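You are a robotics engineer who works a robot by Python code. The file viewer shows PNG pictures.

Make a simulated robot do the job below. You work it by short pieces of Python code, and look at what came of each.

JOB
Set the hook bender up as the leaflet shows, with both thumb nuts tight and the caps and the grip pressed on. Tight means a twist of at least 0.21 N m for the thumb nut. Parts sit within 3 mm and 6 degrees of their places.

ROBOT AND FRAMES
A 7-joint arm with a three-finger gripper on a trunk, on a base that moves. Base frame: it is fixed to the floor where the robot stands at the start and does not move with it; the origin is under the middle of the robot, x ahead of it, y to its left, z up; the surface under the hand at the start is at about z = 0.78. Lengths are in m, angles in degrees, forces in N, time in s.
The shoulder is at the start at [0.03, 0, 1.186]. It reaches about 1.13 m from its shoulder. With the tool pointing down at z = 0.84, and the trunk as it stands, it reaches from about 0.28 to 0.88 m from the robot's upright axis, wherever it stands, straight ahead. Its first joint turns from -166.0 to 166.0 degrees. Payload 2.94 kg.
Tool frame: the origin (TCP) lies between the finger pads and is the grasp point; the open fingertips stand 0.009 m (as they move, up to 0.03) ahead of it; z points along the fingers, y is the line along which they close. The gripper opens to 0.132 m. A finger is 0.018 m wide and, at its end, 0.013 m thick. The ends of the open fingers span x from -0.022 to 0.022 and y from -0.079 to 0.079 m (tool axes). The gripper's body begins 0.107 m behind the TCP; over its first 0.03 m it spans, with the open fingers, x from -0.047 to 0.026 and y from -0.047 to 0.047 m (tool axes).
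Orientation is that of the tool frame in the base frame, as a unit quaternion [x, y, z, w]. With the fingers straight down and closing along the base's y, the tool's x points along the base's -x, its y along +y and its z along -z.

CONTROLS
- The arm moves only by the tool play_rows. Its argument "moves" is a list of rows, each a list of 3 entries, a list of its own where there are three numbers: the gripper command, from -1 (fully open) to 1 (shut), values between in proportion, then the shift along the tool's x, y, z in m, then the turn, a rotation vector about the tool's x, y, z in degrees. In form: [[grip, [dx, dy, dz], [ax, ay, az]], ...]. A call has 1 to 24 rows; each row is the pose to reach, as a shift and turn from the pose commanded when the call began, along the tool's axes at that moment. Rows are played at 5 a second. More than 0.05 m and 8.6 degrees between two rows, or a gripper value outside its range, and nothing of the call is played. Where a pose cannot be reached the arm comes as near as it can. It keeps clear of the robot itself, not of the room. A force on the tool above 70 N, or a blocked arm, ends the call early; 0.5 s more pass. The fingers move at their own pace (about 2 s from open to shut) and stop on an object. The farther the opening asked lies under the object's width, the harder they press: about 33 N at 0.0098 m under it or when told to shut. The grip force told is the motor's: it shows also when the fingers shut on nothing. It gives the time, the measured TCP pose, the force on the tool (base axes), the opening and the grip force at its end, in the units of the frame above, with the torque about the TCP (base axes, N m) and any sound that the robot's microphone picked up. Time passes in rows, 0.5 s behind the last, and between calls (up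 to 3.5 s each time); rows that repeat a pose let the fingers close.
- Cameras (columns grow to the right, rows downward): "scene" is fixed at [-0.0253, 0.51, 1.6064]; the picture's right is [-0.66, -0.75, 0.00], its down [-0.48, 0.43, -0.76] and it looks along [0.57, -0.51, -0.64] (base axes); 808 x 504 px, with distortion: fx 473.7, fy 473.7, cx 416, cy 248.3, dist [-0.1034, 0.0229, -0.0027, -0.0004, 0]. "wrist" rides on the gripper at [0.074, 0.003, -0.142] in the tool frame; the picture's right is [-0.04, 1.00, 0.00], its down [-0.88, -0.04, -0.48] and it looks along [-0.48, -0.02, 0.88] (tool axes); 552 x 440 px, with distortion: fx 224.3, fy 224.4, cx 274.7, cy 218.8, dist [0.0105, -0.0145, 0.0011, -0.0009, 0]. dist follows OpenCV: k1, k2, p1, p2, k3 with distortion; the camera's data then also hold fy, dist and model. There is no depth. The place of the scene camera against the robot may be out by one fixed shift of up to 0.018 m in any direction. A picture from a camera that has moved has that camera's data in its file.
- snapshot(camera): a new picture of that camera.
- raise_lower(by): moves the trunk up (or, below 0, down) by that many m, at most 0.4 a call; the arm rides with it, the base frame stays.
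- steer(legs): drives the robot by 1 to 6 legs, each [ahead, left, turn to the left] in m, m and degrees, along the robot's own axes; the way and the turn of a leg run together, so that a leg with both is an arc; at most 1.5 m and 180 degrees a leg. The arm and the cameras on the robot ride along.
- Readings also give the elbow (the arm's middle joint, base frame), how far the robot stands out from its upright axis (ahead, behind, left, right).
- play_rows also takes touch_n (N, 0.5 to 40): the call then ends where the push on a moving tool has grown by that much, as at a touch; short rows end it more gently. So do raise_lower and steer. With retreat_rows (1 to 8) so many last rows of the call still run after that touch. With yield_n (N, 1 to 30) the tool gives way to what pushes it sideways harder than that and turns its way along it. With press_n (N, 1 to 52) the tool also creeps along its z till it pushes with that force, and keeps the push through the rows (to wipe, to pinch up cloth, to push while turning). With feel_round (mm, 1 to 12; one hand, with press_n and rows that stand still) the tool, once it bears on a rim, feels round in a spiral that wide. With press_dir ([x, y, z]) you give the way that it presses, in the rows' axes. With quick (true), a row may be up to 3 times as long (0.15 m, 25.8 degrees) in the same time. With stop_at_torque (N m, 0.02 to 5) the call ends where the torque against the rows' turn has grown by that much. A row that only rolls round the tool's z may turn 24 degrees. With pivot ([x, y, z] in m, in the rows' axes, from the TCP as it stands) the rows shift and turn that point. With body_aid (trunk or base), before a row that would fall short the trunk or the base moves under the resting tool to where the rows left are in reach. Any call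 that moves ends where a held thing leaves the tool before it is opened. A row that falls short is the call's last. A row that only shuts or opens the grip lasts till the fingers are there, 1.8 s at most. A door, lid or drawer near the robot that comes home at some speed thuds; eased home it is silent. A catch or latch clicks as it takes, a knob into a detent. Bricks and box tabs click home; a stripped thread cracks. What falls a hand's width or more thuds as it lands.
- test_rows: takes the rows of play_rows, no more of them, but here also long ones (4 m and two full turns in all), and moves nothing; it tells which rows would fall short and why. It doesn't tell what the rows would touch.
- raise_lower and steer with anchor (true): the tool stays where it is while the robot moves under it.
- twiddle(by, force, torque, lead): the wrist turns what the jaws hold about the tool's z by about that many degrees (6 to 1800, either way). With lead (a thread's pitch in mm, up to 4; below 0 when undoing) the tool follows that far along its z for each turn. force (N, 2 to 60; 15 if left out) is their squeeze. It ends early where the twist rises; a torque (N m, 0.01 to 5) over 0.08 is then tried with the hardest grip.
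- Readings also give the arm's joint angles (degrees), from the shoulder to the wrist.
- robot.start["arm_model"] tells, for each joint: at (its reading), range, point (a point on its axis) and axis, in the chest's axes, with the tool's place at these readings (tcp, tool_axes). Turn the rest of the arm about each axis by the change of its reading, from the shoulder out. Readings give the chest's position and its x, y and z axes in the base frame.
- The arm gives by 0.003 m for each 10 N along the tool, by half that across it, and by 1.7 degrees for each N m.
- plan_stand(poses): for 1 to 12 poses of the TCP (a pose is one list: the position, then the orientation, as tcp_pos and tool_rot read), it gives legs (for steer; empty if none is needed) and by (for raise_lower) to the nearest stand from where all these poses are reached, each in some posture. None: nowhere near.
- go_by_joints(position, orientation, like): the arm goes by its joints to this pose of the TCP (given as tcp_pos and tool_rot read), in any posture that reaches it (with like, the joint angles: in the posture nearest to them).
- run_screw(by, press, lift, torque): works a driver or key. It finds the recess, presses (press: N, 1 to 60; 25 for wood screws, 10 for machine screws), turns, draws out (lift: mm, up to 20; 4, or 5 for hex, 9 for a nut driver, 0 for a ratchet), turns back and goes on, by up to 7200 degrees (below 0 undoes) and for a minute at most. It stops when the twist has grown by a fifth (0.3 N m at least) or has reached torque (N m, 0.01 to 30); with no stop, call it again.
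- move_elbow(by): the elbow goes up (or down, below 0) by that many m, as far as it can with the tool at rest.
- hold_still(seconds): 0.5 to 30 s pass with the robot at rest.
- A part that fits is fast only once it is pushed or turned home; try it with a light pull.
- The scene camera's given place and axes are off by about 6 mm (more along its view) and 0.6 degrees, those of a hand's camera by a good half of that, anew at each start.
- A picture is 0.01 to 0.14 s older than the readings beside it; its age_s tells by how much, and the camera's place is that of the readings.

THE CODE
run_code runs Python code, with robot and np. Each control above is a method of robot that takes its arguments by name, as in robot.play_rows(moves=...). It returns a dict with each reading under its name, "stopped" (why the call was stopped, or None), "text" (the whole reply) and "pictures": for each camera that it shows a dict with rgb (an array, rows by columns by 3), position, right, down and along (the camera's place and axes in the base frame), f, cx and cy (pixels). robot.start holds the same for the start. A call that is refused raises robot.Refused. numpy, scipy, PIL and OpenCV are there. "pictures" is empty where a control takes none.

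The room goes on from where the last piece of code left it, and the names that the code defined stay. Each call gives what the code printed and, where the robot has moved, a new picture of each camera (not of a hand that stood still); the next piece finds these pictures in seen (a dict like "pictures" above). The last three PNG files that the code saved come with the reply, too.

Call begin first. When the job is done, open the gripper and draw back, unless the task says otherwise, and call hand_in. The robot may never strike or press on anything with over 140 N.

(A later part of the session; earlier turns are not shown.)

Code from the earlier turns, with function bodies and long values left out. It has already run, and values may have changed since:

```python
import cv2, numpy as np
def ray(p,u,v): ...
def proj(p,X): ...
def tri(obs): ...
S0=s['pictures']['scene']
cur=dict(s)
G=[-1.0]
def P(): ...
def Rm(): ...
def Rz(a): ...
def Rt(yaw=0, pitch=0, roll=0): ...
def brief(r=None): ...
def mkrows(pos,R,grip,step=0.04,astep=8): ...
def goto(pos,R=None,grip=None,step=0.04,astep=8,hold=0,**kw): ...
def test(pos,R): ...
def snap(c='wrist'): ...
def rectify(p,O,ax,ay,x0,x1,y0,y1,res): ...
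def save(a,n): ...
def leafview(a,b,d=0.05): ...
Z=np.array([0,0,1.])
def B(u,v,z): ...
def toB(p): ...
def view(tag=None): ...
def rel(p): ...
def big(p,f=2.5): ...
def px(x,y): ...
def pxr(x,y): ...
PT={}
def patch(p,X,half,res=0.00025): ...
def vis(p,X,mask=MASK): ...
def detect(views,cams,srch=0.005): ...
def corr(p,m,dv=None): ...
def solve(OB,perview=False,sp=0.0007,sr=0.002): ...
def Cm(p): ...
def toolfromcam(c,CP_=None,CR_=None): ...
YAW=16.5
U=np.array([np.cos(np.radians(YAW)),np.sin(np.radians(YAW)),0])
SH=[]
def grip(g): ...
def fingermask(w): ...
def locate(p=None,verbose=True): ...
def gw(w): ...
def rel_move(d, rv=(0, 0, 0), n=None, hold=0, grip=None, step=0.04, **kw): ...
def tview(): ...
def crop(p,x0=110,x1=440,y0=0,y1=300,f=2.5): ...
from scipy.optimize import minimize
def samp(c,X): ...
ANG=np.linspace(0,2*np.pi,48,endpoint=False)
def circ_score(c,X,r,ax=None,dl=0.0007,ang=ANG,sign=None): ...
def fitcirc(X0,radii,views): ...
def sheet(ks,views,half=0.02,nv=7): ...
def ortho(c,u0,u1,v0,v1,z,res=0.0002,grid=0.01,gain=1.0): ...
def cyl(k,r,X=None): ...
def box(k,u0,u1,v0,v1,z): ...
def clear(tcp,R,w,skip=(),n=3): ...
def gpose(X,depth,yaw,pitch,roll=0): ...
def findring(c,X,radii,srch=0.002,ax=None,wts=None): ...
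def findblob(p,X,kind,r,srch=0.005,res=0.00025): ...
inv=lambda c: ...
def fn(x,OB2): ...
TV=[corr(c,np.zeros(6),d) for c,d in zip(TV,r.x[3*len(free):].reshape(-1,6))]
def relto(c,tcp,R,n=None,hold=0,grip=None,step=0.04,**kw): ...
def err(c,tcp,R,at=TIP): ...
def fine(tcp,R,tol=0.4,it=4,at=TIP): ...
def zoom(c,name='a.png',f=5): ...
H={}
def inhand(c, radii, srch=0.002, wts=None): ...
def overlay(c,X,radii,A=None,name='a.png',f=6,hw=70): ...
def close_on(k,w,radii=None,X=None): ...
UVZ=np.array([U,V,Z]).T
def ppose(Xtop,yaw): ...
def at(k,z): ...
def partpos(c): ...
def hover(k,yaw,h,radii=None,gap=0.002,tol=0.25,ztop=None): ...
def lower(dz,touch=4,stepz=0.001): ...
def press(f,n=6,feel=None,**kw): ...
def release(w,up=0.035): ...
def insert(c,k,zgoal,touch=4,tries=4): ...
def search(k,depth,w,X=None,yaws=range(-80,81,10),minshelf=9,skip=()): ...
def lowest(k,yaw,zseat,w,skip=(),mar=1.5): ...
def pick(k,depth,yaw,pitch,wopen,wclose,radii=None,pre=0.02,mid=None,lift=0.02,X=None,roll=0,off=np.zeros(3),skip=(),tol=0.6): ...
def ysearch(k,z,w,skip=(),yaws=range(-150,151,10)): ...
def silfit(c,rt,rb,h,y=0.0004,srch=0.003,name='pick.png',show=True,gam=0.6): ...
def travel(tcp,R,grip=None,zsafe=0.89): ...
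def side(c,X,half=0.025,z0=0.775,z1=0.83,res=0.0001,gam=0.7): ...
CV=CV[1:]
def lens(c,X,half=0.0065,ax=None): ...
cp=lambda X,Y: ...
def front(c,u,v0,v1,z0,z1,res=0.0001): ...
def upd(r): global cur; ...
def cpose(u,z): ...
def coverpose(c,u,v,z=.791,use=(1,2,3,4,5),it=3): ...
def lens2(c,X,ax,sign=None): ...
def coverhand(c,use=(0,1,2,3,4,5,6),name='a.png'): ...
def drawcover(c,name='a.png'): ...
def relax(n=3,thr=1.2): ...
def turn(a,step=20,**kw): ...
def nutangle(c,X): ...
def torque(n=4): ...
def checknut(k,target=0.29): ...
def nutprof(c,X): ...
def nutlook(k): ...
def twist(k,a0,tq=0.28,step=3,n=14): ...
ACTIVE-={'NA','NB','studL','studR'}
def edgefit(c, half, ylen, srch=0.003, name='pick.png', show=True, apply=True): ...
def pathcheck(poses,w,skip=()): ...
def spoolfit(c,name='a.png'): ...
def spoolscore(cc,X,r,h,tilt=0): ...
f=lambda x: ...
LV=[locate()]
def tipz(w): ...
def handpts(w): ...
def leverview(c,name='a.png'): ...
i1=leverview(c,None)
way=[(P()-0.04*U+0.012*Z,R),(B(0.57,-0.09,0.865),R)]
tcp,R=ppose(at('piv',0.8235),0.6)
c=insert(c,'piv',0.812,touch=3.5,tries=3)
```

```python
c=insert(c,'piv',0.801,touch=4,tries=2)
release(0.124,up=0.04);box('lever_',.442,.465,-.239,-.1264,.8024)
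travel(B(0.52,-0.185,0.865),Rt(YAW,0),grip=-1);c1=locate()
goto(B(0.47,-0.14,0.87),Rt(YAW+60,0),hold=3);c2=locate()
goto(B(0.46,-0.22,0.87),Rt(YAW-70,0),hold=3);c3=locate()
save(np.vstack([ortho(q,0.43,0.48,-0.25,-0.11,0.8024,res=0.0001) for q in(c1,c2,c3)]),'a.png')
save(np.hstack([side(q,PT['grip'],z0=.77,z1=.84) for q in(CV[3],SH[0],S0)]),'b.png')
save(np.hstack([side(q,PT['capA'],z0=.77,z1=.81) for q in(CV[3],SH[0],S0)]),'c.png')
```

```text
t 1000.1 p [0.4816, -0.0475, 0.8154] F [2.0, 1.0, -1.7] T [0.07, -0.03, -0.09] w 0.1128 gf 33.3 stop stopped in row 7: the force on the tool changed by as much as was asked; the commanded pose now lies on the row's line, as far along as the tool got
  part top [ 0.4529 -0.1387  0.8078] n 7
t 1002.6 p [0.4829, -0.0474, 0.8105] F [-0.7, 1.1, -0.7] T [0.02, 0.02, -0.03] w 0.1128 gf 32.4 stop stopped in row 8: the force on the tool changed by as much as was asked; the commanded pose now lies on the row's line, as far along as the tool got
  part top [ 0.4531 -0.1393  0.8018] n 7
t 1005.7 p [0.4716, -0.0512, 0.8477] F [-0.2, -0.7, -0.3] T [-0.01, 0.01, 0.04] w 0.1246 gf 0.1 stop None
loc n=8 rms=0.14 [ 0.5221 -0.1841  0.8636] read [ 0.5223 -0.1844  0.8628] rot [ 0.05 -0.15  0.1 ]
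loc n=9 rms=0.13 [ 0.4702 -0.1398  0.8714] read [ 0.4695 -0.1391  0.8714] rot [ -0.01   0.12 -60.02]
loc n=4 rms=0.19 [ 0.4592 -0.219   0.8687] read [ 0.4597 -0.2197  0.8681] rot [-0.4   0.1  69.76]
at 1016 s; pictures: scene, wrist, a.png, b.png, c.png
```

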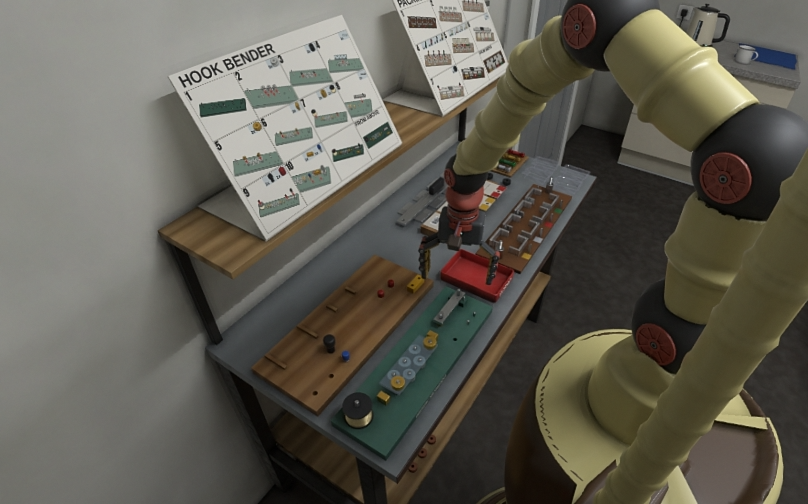

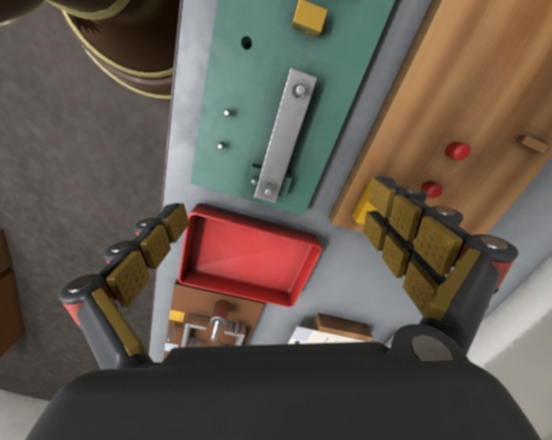

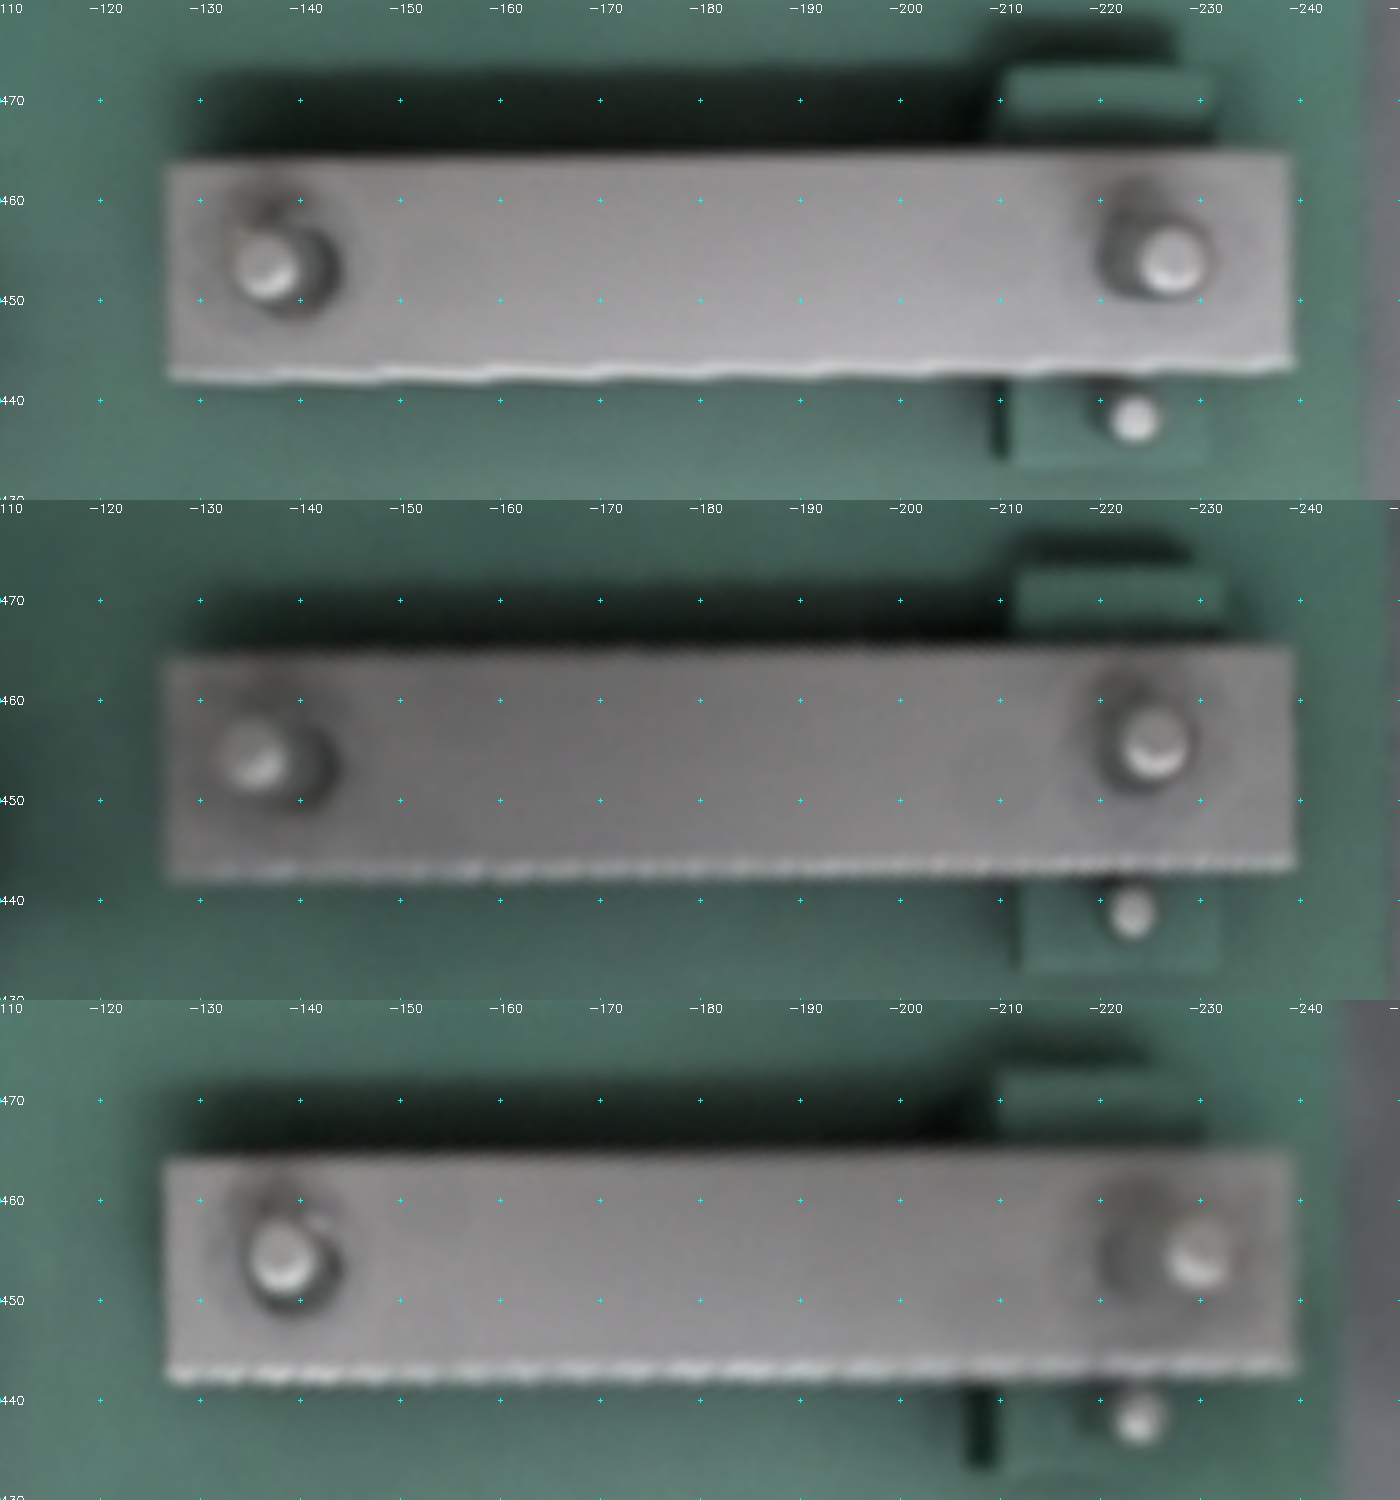

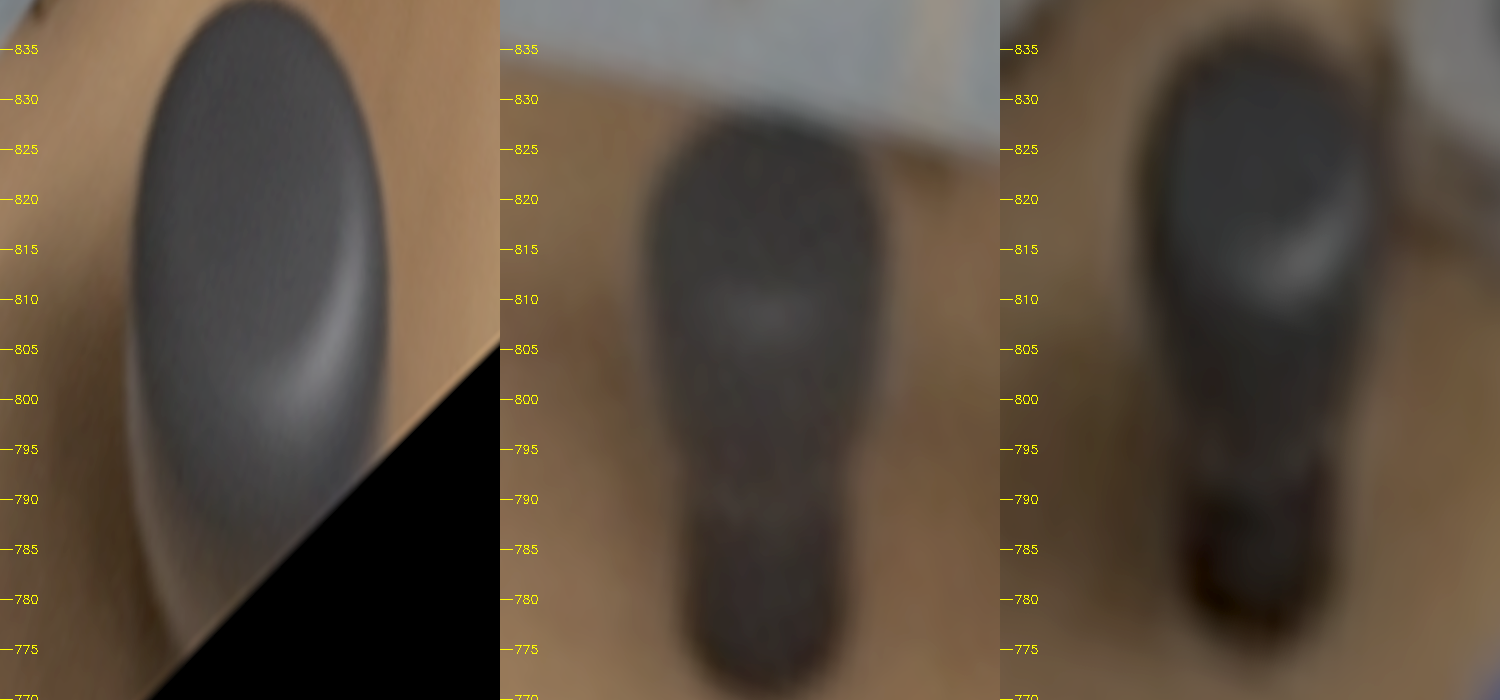

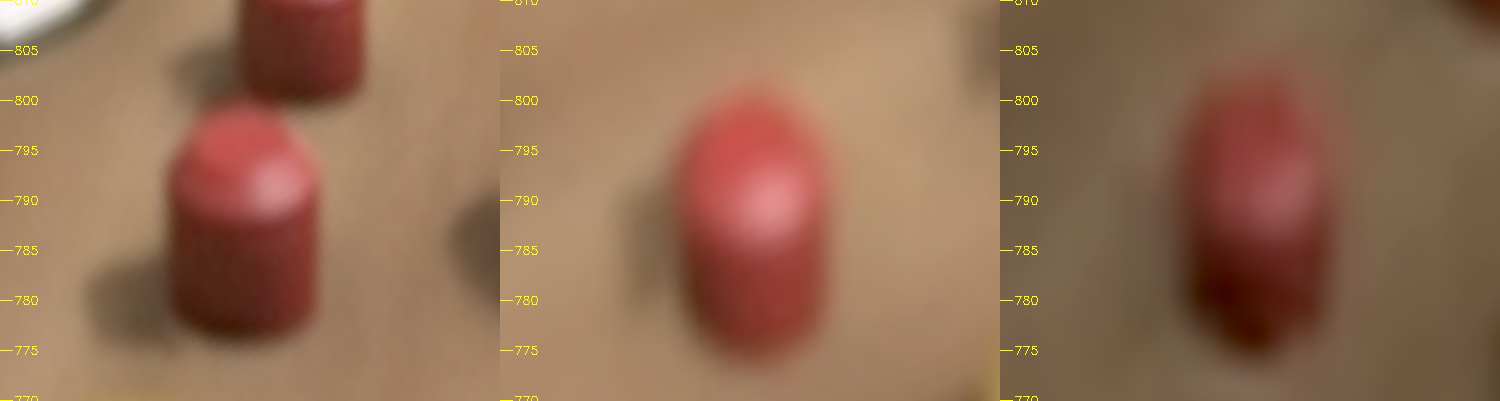

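```python
o=lambda q,x,y:(q,*proj(q,B(0.48-y*1e-4,-0.11-x*1e-4,0.8024))[0])
X,e=tri([o(c1,1173,260),o(c2,1156,242),o(c3,1199,254)]);print(toB(X),e);PT['lp']=X
X,e=tri([o(c1,267,264),o(c2,254,256),o(c3,283,256)]);print(toB(X),e)
cyl('lp',.004)
def fitcyl(X0,r,h,views,rt=None):
    vs=[q for q in views if vis(q,X0) and np.linalg.norm(q['position']-X0)<0.26]
    def sc(q,X):
        d=q['position']-X;d[2]=0;d/=np.linalg.norm(d);yh=np.cross(Z,d)
        return circ_score(q,X,rt or r,(d,yh),ang=np.radians(np.linspace(90,270,25)))+circ_score(q,X-(X[2]-.780)*Z,r,(d,yh),ang=np.radians(np.linspace(-80,80,25)))
    f=lambda x:-sum(sc(q,X0+B(*x)*1e-3) for q in vs)/len(vs)
    r_=minimize(f,np.zeros(3),method='Nelder-Mead',options=dict(initial_simplex=np.vstack([np.zeros(3),np.eye(3)*.7])));X=X0+B(*r_.x)*1e-3;print(toB(X),-r_.fun,len(vs));return X
for k in('capA','capB'): PT[k]=fitcyl(at(k,.793),.0075,.013,TV+LV)
goto(B(0.52,-0.17,0.89),Rt(YAW,0),grip=gw(0.025))
search('capA',.0085,.025)
c=pick('capA',.0085,30,2,.025,.007,None,mid=0.013)
silfit(c,.0075,.0075,.013)
```

```text
[ 0.4536 -0.2236  0.8191] [array([-0.1, -0.1]), array([ 0.4, -0.2]), array([0.4, 0.1])]
[ 0.4533 -0.139   0.8137] [array([ 0.2, -0.1]), array([-0.2, -0. ]), array([-0.1, -0. ])]
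[ 0.6191 -0.1391  0.7937] 13.300381660461426 5
[ 0.619  -0.1811  0.7939] 13.26529598236084 4
capA (-70, np.float64(5.0), ([(21.9, 'capB'), (31.0, 'rail4')], 'floor', 3.0, 'shelf', 9.8))
capA (70, np.float64(5.0), ([(21.4, 'capB'), (36.6, 'Y')], 'floor', 3.0, 'shelf', 9.8))
capA (-80, np.float64(9.5), ([(20.1, 'capB'), (28.7, 'rail4')], 'floor', 1.3, 'shelf', 9.4))
capA (-60, np.float64(3.5), ([(18.7, 'capB'), (31.3, 'rail4')], 'floor', 3.5, 'shelf', 10.0))
capA ([(5.2, 'capB'), (42.3, 'rail4'), (50.6, 'Y')], 'floor', 4.1, 'shelf', 9.9)
  n 2 err mm [-1.47 -2.56 -1.12] deg [ 0.13  0.   -0.24]
  n 2 err mm [0.08 0.76 0.6 ] deg [ 0.04 -0.05 -0.32]
  n 2 err mm [ 0.49  1.63 -0.3 ] deg [0.05 0.08 0.24]
  n 2 err mm [-0.06 -0.43  0.07] deg [ 0.05 -0.03  0.21]
  at grasp (array([-0.726 , -0.0766,  1.2318]), array([ 0.1254,  0.0399, -0.2654]))
t 1028.3 p [0.632, 0.0417, 0.8158] F [-0.1, -0.4, 0.6] T [-0.01, 0.02, 0.0] w 0.0146 gf 19.1 stop None
loc n=2 rms=0.08 [ 0.6185 -0.1399  0.816 ] read [ 0.6178 -0.1395  0.8158] rot [ -0.56  -1.78 -29.77]
  expected mm [-0.27  0.37 22.38]
t 1030.0 p [0.6325, 0.0419, 0.8355] F [0.9, -0.6, -0.2] T [-0.02, 0.02, 0.01] w 0.0146 gf 19.3 stop None
  sil top 0.3 bottom -0.2 scores 4.2 5.8 in hand [-0.22  0.4  22.38]
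at 1030 s; pictures: scene, wrist, pick.png
```

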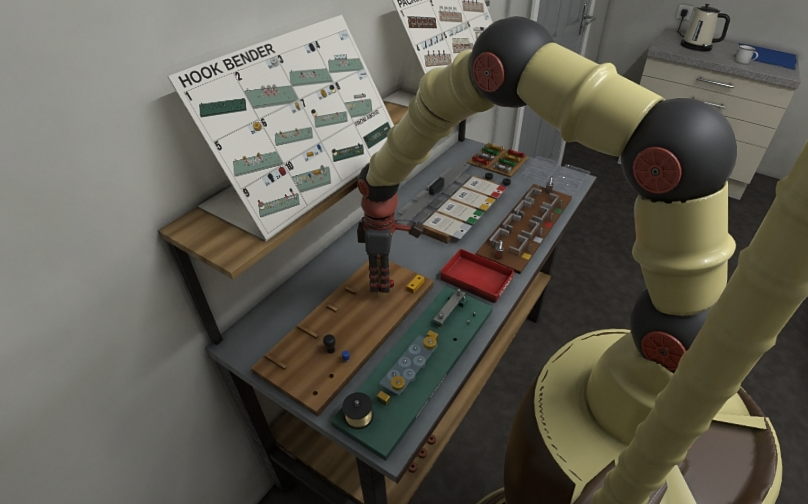

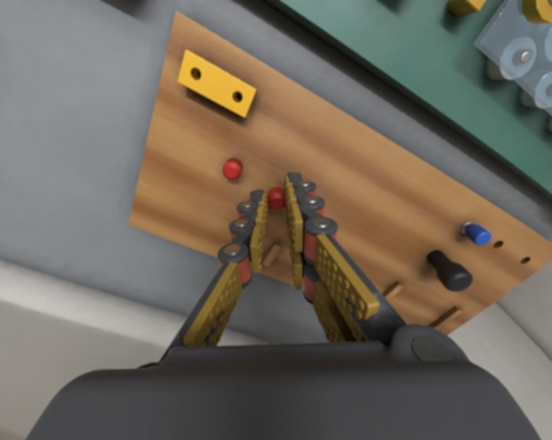

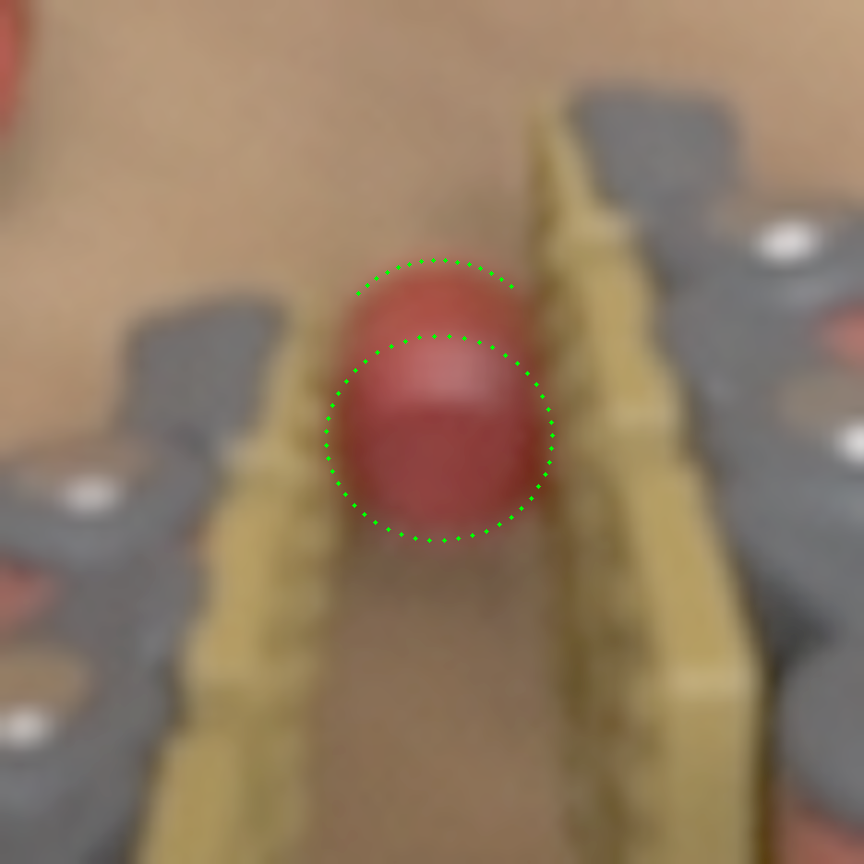

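```python
PT['piv']=B(.4532,-.139,.8135);H['R']=Rt(YAW+30,1).T@UVZ
G[0]=gw(0.003);ACTIVE.discard('stop')
c=hover('piv',30,.0137,None,tol=0.35);silfit(c,.0075,.0075,.0137)
c=insert(c,'piv',0.8165,touch=5,tries=2);silfit(c,.0075,.0075,.0137,name='a.png')
```

```text
n 5 err mm [ 0.34 -0.04  1.65] deg [-0.02  0.24 -0.18]
  n 5 err mm [0.52 0.65 0.26] deg [ 0.02 -0.31  0.28]
  n 5 err mm [-0.54  0.19  0.72] deg [ 0.25  0.04 -0.18]
  n 5 err mm [ 0.09 -0.06 -0.36] deg [-0.12 -0.32  0.38]
  sil top 0.2 bottom -0.6 scores 6.3 4.7 in hand [-0.42  0.4  22.39]
t 1041.5 p [0.4727, -0.0054, 0.8406] F [0.6, 0.2, 0.8] T [0.05, -0.01, -0.02] w 0.0145 gf 33.1 stop None
  part top [ 0.4533 -0.1389  0.8176] n 5
  sil top 0.9 bottom 0.6 scores 5.3 4.2 in hand [ 0.33  0.4  22.38]
at 1042 s; pictures: scene, wrist, pick.png, a.png
```

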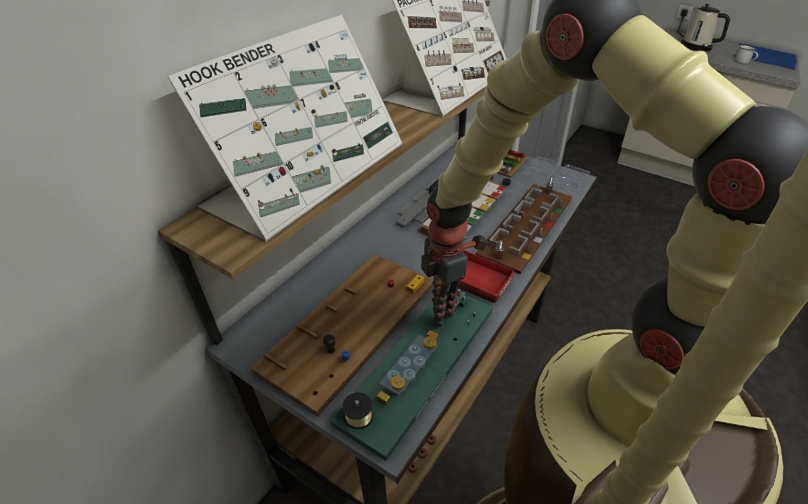

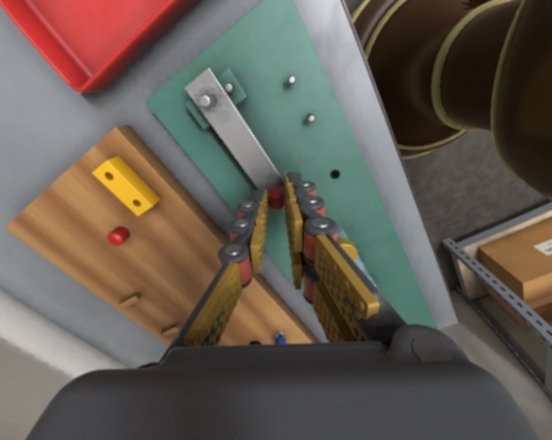

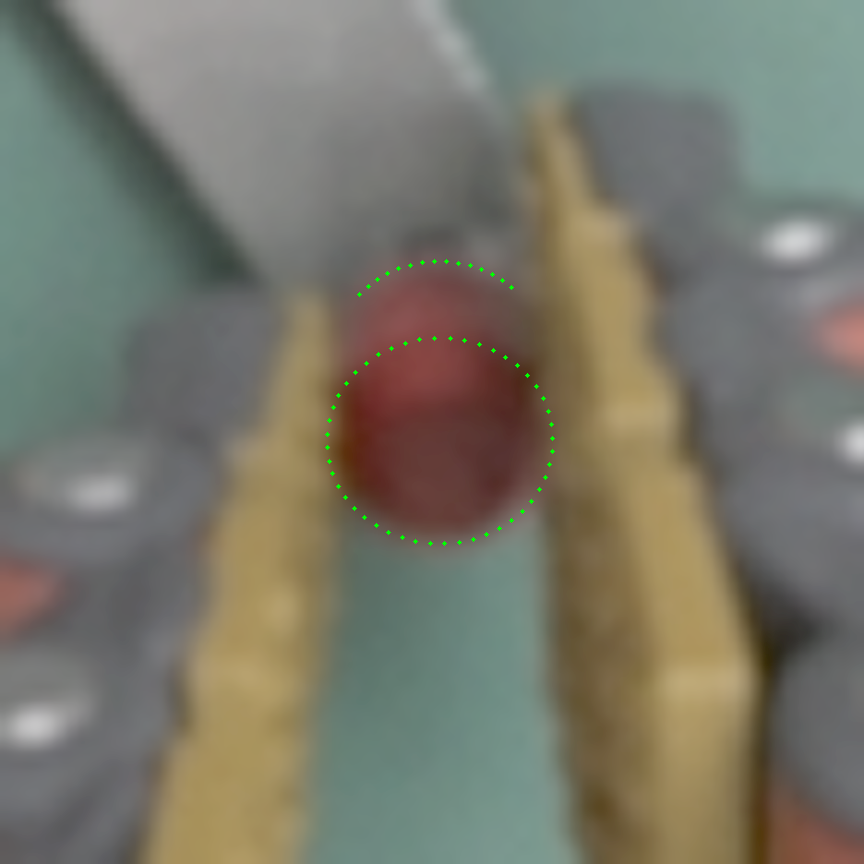

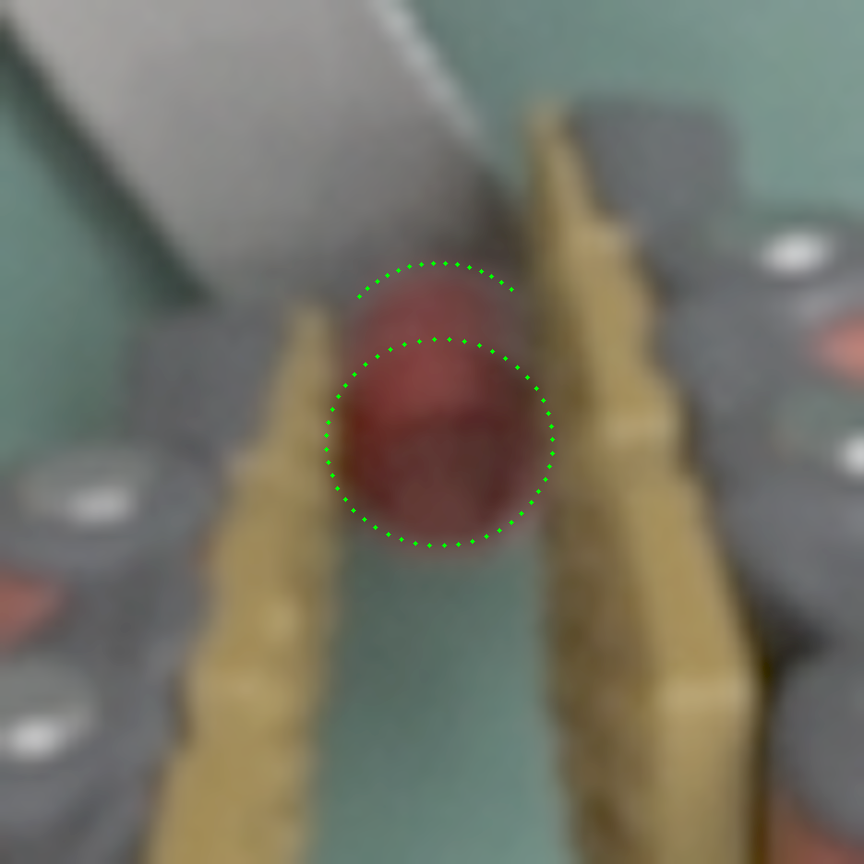

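```python
H['p'][0]=-0.0003
for f in(6,12,18,24):
    c=press(f,n=6);print('   ',f,cur.get('mean force'),[l for l in cur['text'].split('\n')[-3:] if 'chest' not in l])
silfit(c,.0075,.0075,.0137,name='a.png')
```

```text
!! heard: snap
t 1043.2 p [0.4741, -0.0043, 0.8407] F [0.1, -1.8, 6.5] T [-0.01, -0.03, -0.04] w 0.0145 gf 32.8 stop None
  part top [ 0.4538 -0.139   0.817 ] n 5 tilt [-0.5  0.  30.3]
    6 [0.1, 0.19, 5.76] ['heard: snap']
t 1044.5 p [0.4741, -0.0044, 0.8407] F [-1.5, 0.9, 12.1] T [0.02, -0.02, -0.01] w 0.0145 gf 32.5 stop None
  part top [ 0.4537 -0.139   0.8169] n 5 tilt [-0.4 -0.  30.3]
    12 [-0.55, 0.35, 11.39] ['stands out: [0.525, 0.27, 0.275, 0.27]']
t 1045.9 p [0.4741, -0.0044, 0.8406] F [-1.7, 0.1, 17.4] T [-0.01, 0.08, -0.02] w 0.0145 gf 33.5 stop None
  part top [ 0.4537 -0.1391  0.8168] n 5 tilt [-0.5  0.1 30.3]
    18 [-1.77, 0.71, 17.1] ['stands out: [0.525, 0.27, 0.275, 0.27]']
t 1047.3 p [0.4741, -0.0044, 0.8402] F [-4.7, 0.2, 24.8] T [0.02, 0.09, -0.05] w 0.0145 gf 33.0 stop None
  part top [ 0.4538 -0.1392  0.8164] n 5 tilt [-0.4  0.1 30.3]
    24 [-3.53, 0.57, 23.02] ['stands out: [0.526, 0.27, 0.275, 0.27]']
  sil top 0.3 bottom -0.0 scores 5.0 3.9 in hand [-0.15  0.4  22.37]
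at 1047 s; pictures: scene, wrist, a.png
```

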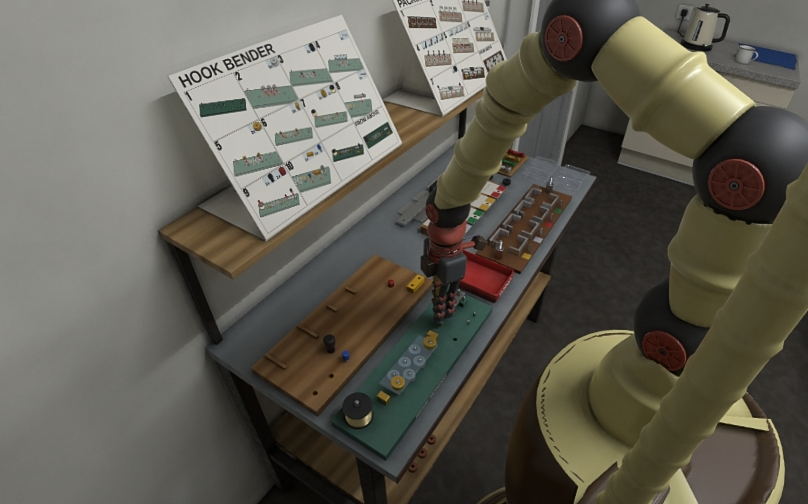

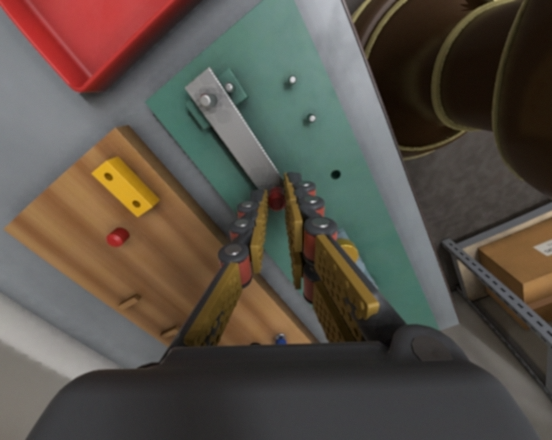

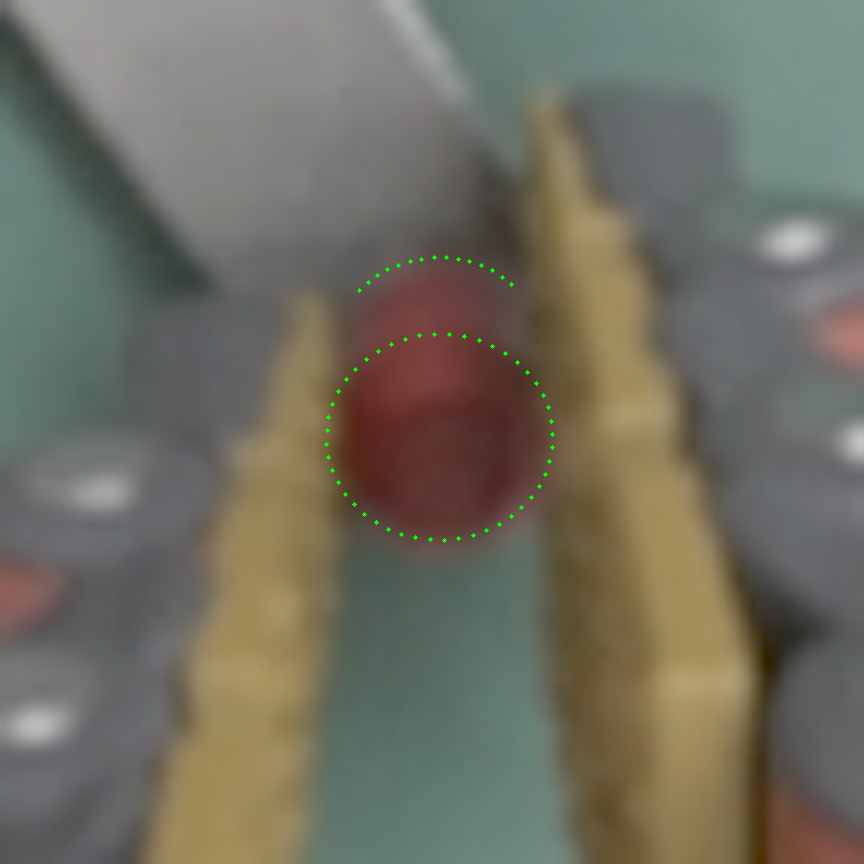

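```python
def unload():
    for i in range(6):
        upd(robot.hold_still(seconds=0.6));F=np.array(cur['mean force']);print('  F',F,'z',cur['tcp_pos'][2])
        if abs(F[2])<1.5: break
        rel_move(np.array([F[0]*0.0001,F[1]*0.0001,F[2]*0.00026]),n=2,hold=1)
def pulltest():
    for i in range(6):
        rel_move([0,0,0.0005],hold=1);upd(robot.hold_still(seconds=0.6));F=cur['mean force'];c=locate(verbose=False);print('  pull',F,partpos(c))
        if F[2]<-2.2: return True
    return False
unload();print(pulltest());c=press(12,n=5);unload()
release(0.026,up=0.035);cyl('capA_',.0075,at('piv',.82))
c=locate();overlay(c,at('piv',.8167),[.0075])
```

```text
F [-4.04  0.79 24.73] z 0.8402
  F [-1.46 -1.28  9.43] z 0.8402
  F [ 1.26 -2.21  1.04] z 0.8402
  pull [1.51, -1.97, 0.85] [ 0.4536 -0.1392  0.8164]
  pull [3.99, -0.4, -2.23] [ 0.4535 -0.1392  0.8164]
True
t 1053.9 p [0.4739, -0.0048, 0.8385] F [1.1, -2.4, 11.2] T [-0.02, 0.04, -0.02] w 0.0145 gf 32.8 stop None
  part top [ 0.4536 -0.1392  0.8163] n 5 tilt [-0.5 -0.  30.2]
  F [ 1.8  -1.6  11.45] z 0.8385
  F [2.18 0.15 3.14] z 0.8385
  F [ 3.35 -0.02  0.64] z 0.8384
t 1060.3 p [0.4722, -0.0029, 0.8724] F [0.7, 0.2, 0.5] T [0.04, -0.03, 0.01] w 0.0263 gf 0.1 stop None
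loc n=5 rms=0.11 [ 0.4525 -0.1385  0.8724] read [ 0.4519 -0.1369  0.8724] rot [ -0.11  -0.62 -60.25]
at 1060 s; pictures: scene, wrist, a.png
```

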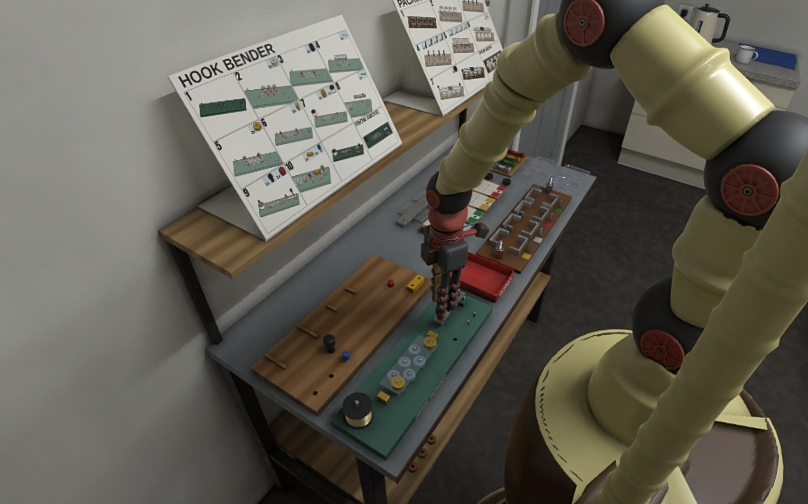

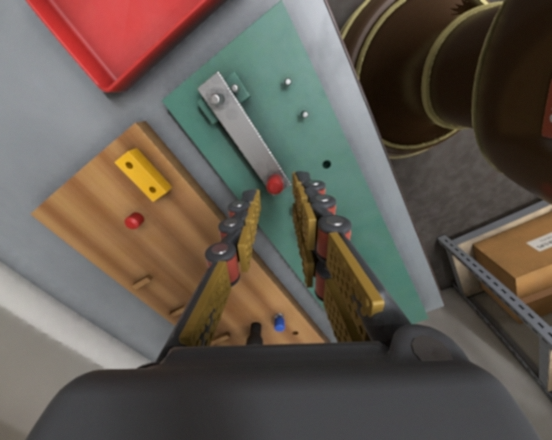

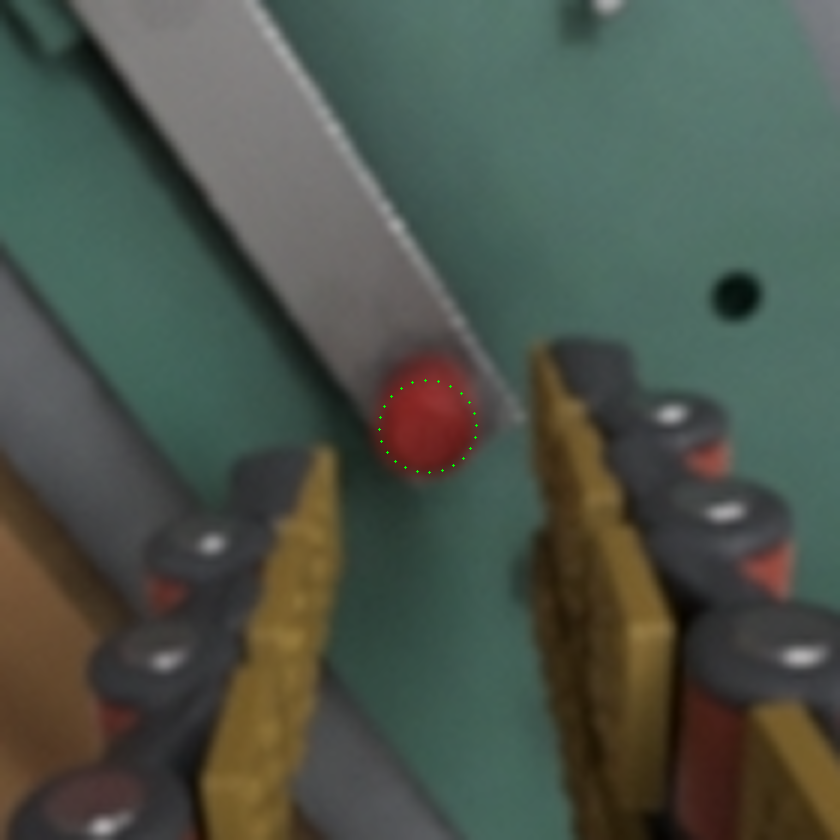

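```python
c=pick('capB',.009,0,2,.026,.003,None,mid=0.013,tol=0.8)
silfit(c,.0075,.0075,.0137);H['R']=Rt(YAW,1).T@UVZ
PT['sp']=B(.4643,.1478,.8318)
tcp,R=ppose(at('sp',0.868),0);travel(tcp,R)
c=hover('sp',0,.0137,None,tol=0.4);silfit(c,.0075,.0075,.0137,name='b.png')
c=insert(c,'sp',0.8352,touch=5,tries=3);silfit(c,.0075,.0075,.0137,name='a.png')
```

```text
capB ([(28.0, 'Y'), (50.7, 'rail4'), (55.7, 'levp')], 'floor', 3.9, 'shelf', 11.3)
  n 2 err mm [-0.01  0.45  0.81] deg [ 0.3   0.02 -0.1 ]
  n 2 err mm [ 0.44  1.86 -1.96] deg [ 0.03 -0.04  0.24]
  n 2 err mm [-0.06  0.34  0.65] deg [ 0.   -0.08  0.23]
  at grasp (array([ 0.2577,  1.5599, -0.4791]), array([-0.0371, -0.015 , -0.2727]))
t 1070.0 p [0.6439, 0.0036, 0.8143] F [0.3, -0.1, 1.5] T [-0.02, 0.02, -0.02] w 0.0148 gf 33.2 stop None
loc n=2 rms=0.08 [ 0.6182 -0.1804  0.8144] read [ 0.6184 -0.1794  0.8143] rot [ 0.04 -1.92  0.38]
  expected mm [-0.21 -0.71 20.5 ]
t 1071.4 p [0.6446, 0.0031, 0.8341] F [0.3, -0.4, 0.0] T [0.02, 0.0, -0.05] w 0.0148 gf 32.9 stop None
  sil top -0.2 bottom -0.5 scores 4.4 7.1 in hand [-0.57  0.4  20.51]
  n 4 err mm [0.18 0.05 0.23] deg [-0.01 -0.07  0.12]
  sil top -0.7 bottom 0.3 scores 5.2 5.6 in hand [-0.77  0.4  20.51]
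t 1081.3 p [0.4037, 0.2737, 0.8562] F [-1.4, -1.0, 1.1] T [-0.06, 0.03, -0.01] w 0.0148 gf 33.0 stop None
  part top [0.4652 0.1482 0.8363] n 5
  sil top -0.5 bottom 0.6 scores 5.8 5.7 in hand [-0.72  0.4  20.51]
at 1081 s; pictures: scene, wrist, pick.png, b.png, a.png
```

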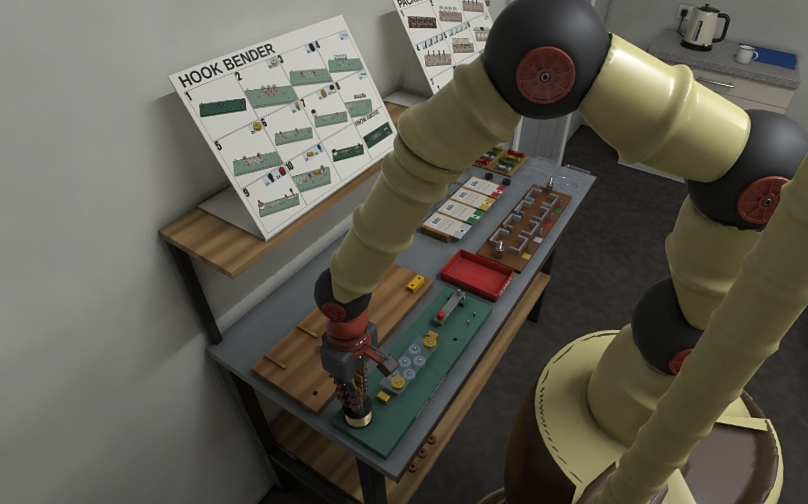

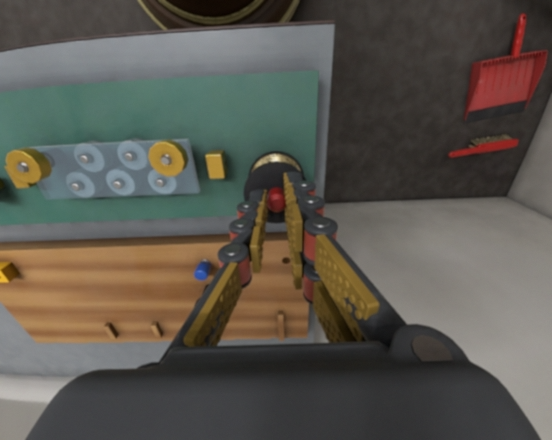

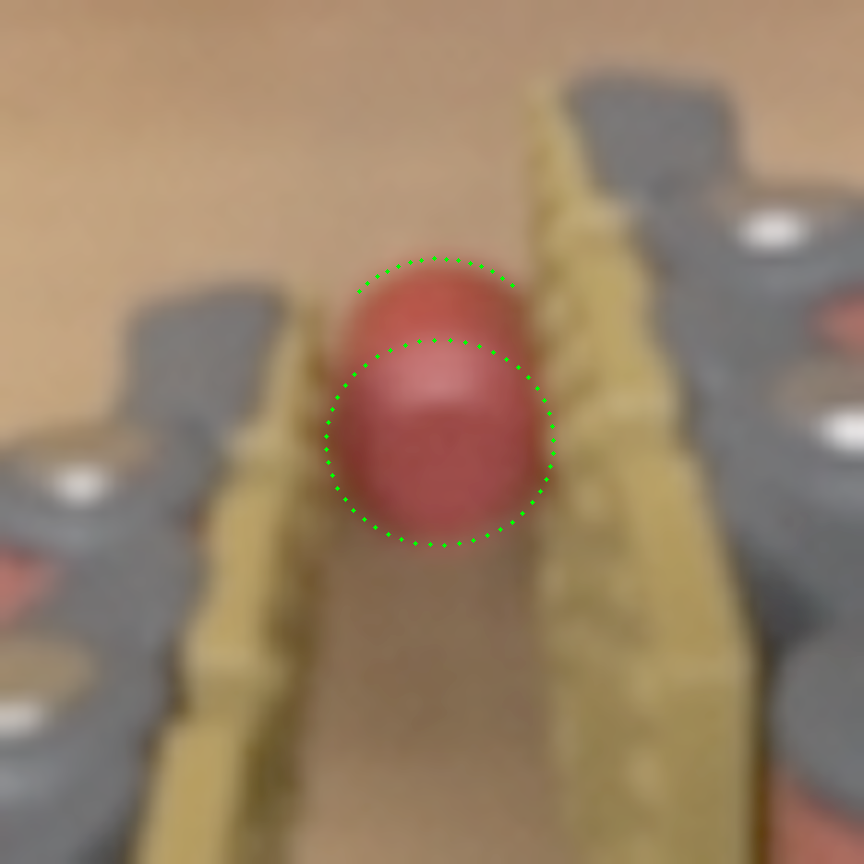

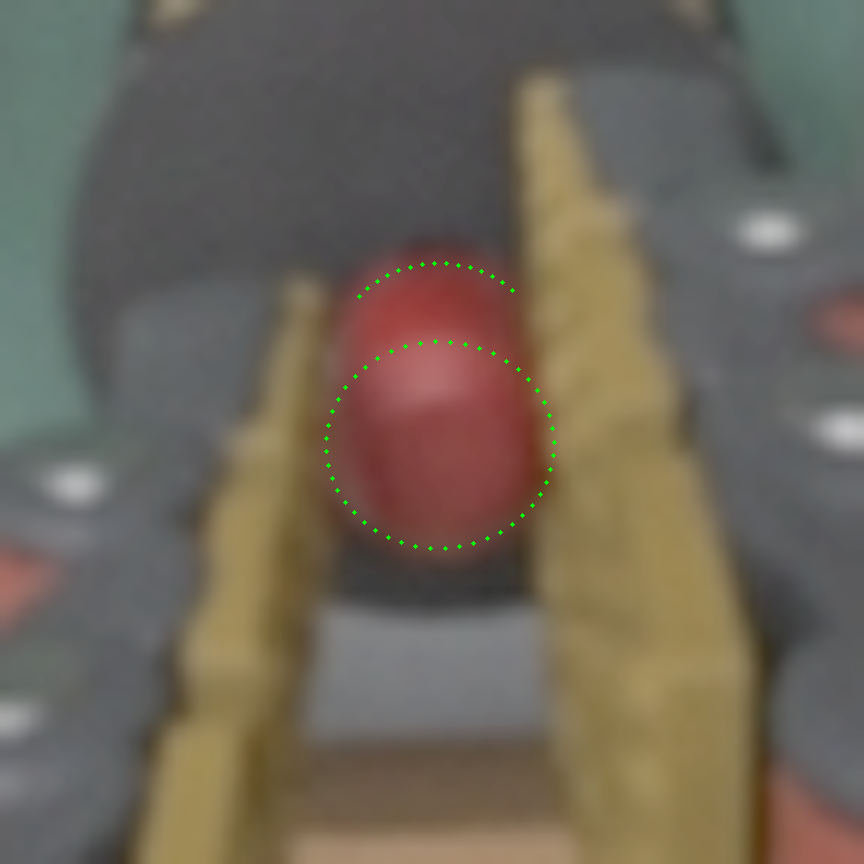

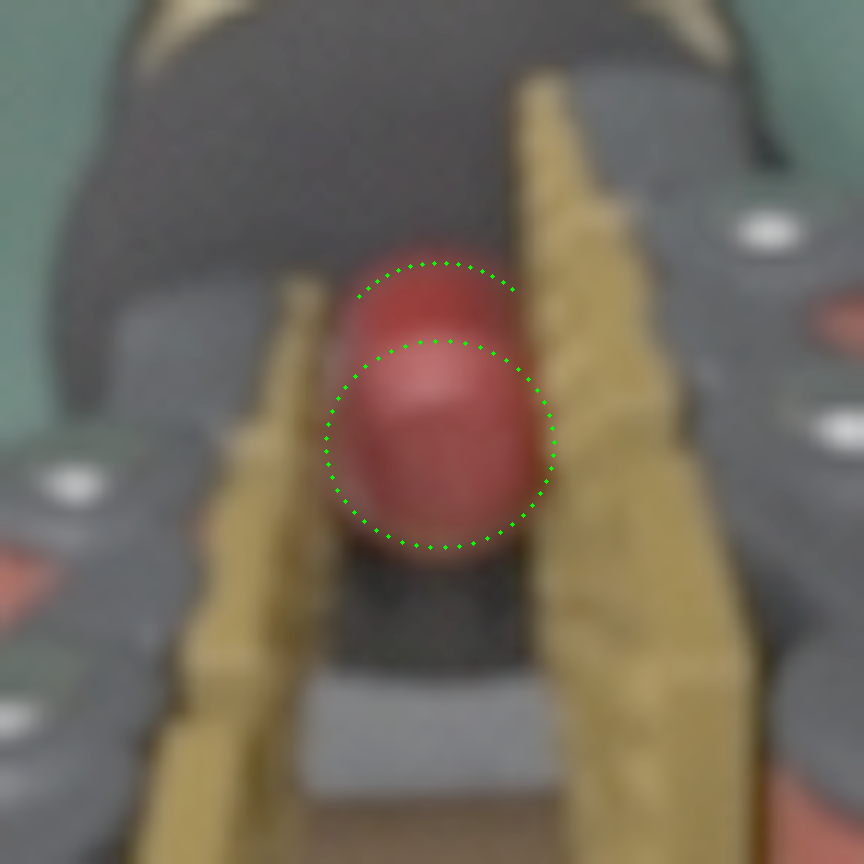

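```python
for f in(8,16): c=press(f,n=6)
unload();ok=pulltest();print(ok);c=press(12,n=5);unload()
if ok:
    release(0.026,up=0.035);cyl('capB_',.0075,at('sp',.838))
    c=locate();overlay(c,at('sp',.835),[.0075])
```

```text
!! heard: snap
t 1082.7 p [0.4038, 0.2736, 0.8561] F [-4.0, -1.2, 9.2] T [-0.05, 0.05, -0.06] w 0.0148 gf 33.0 stop None
  part top [0.4651 0.148  0.836 ] n 5 tilt [-0.2  0.1  0. ]
t 1084.1 p [0.4038, 0.2737, 0.856] F [-4.8, -2.9, 15.4] T [-0.15, 0.07, 0.02] w 0.0148 gf 33.1 stop None
  part top [0.4654 0.1479 0.8359] n 5 tilt [-0.2  0.1  0.1]
  F [-4.74 -3.41 15.39] z 0.856
  F [-1.85 -0.5   5.13] z 0.8563
  F [-0.06 -2.03  4.42] z 0.8566
  F [-1.83 -0.86  2.15] z 0.8566
  F [ 1.23 -2.34 -0.3 ] z 0.8567
  pull [2.91, -1.66, -1.46] [0.4647 0.1474 0.836 ]
  pull [2.51, 1.71, -4.04] [0.4648 0.1475 0.836 ]
True
t 1093.3 p [0.4031, 0.2728, 0.8554] F [-1.6, -0.7, 12.0] T [-0.07, 0.05, 0.01] w 0.0148 gf 33.1 stop None
  part top [0.4647 0.1476 0.8367] n 5 tilt [ 0.1 -0.1  0.1]
  F [-2.59 -1.02 11.96] z 0.8554
  F [ 2.45 -0.98  1.43] z 0.8554
t 1098.5 p [0.4011, 0.2725, 0.8899] F [-0.6, 0.7, 0.0] T [0.01, 0.0, -0.02] w 0.0257 gf 0.0 stop None
loc n=6 rms=0.17 [0.4627 0.1474 0.89  ] read [0.462  0.1474 0.8899] rot [-0.07 -0.77 -0.2 ]
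at 1099 s; pictures: scene, wrist, a.png
```

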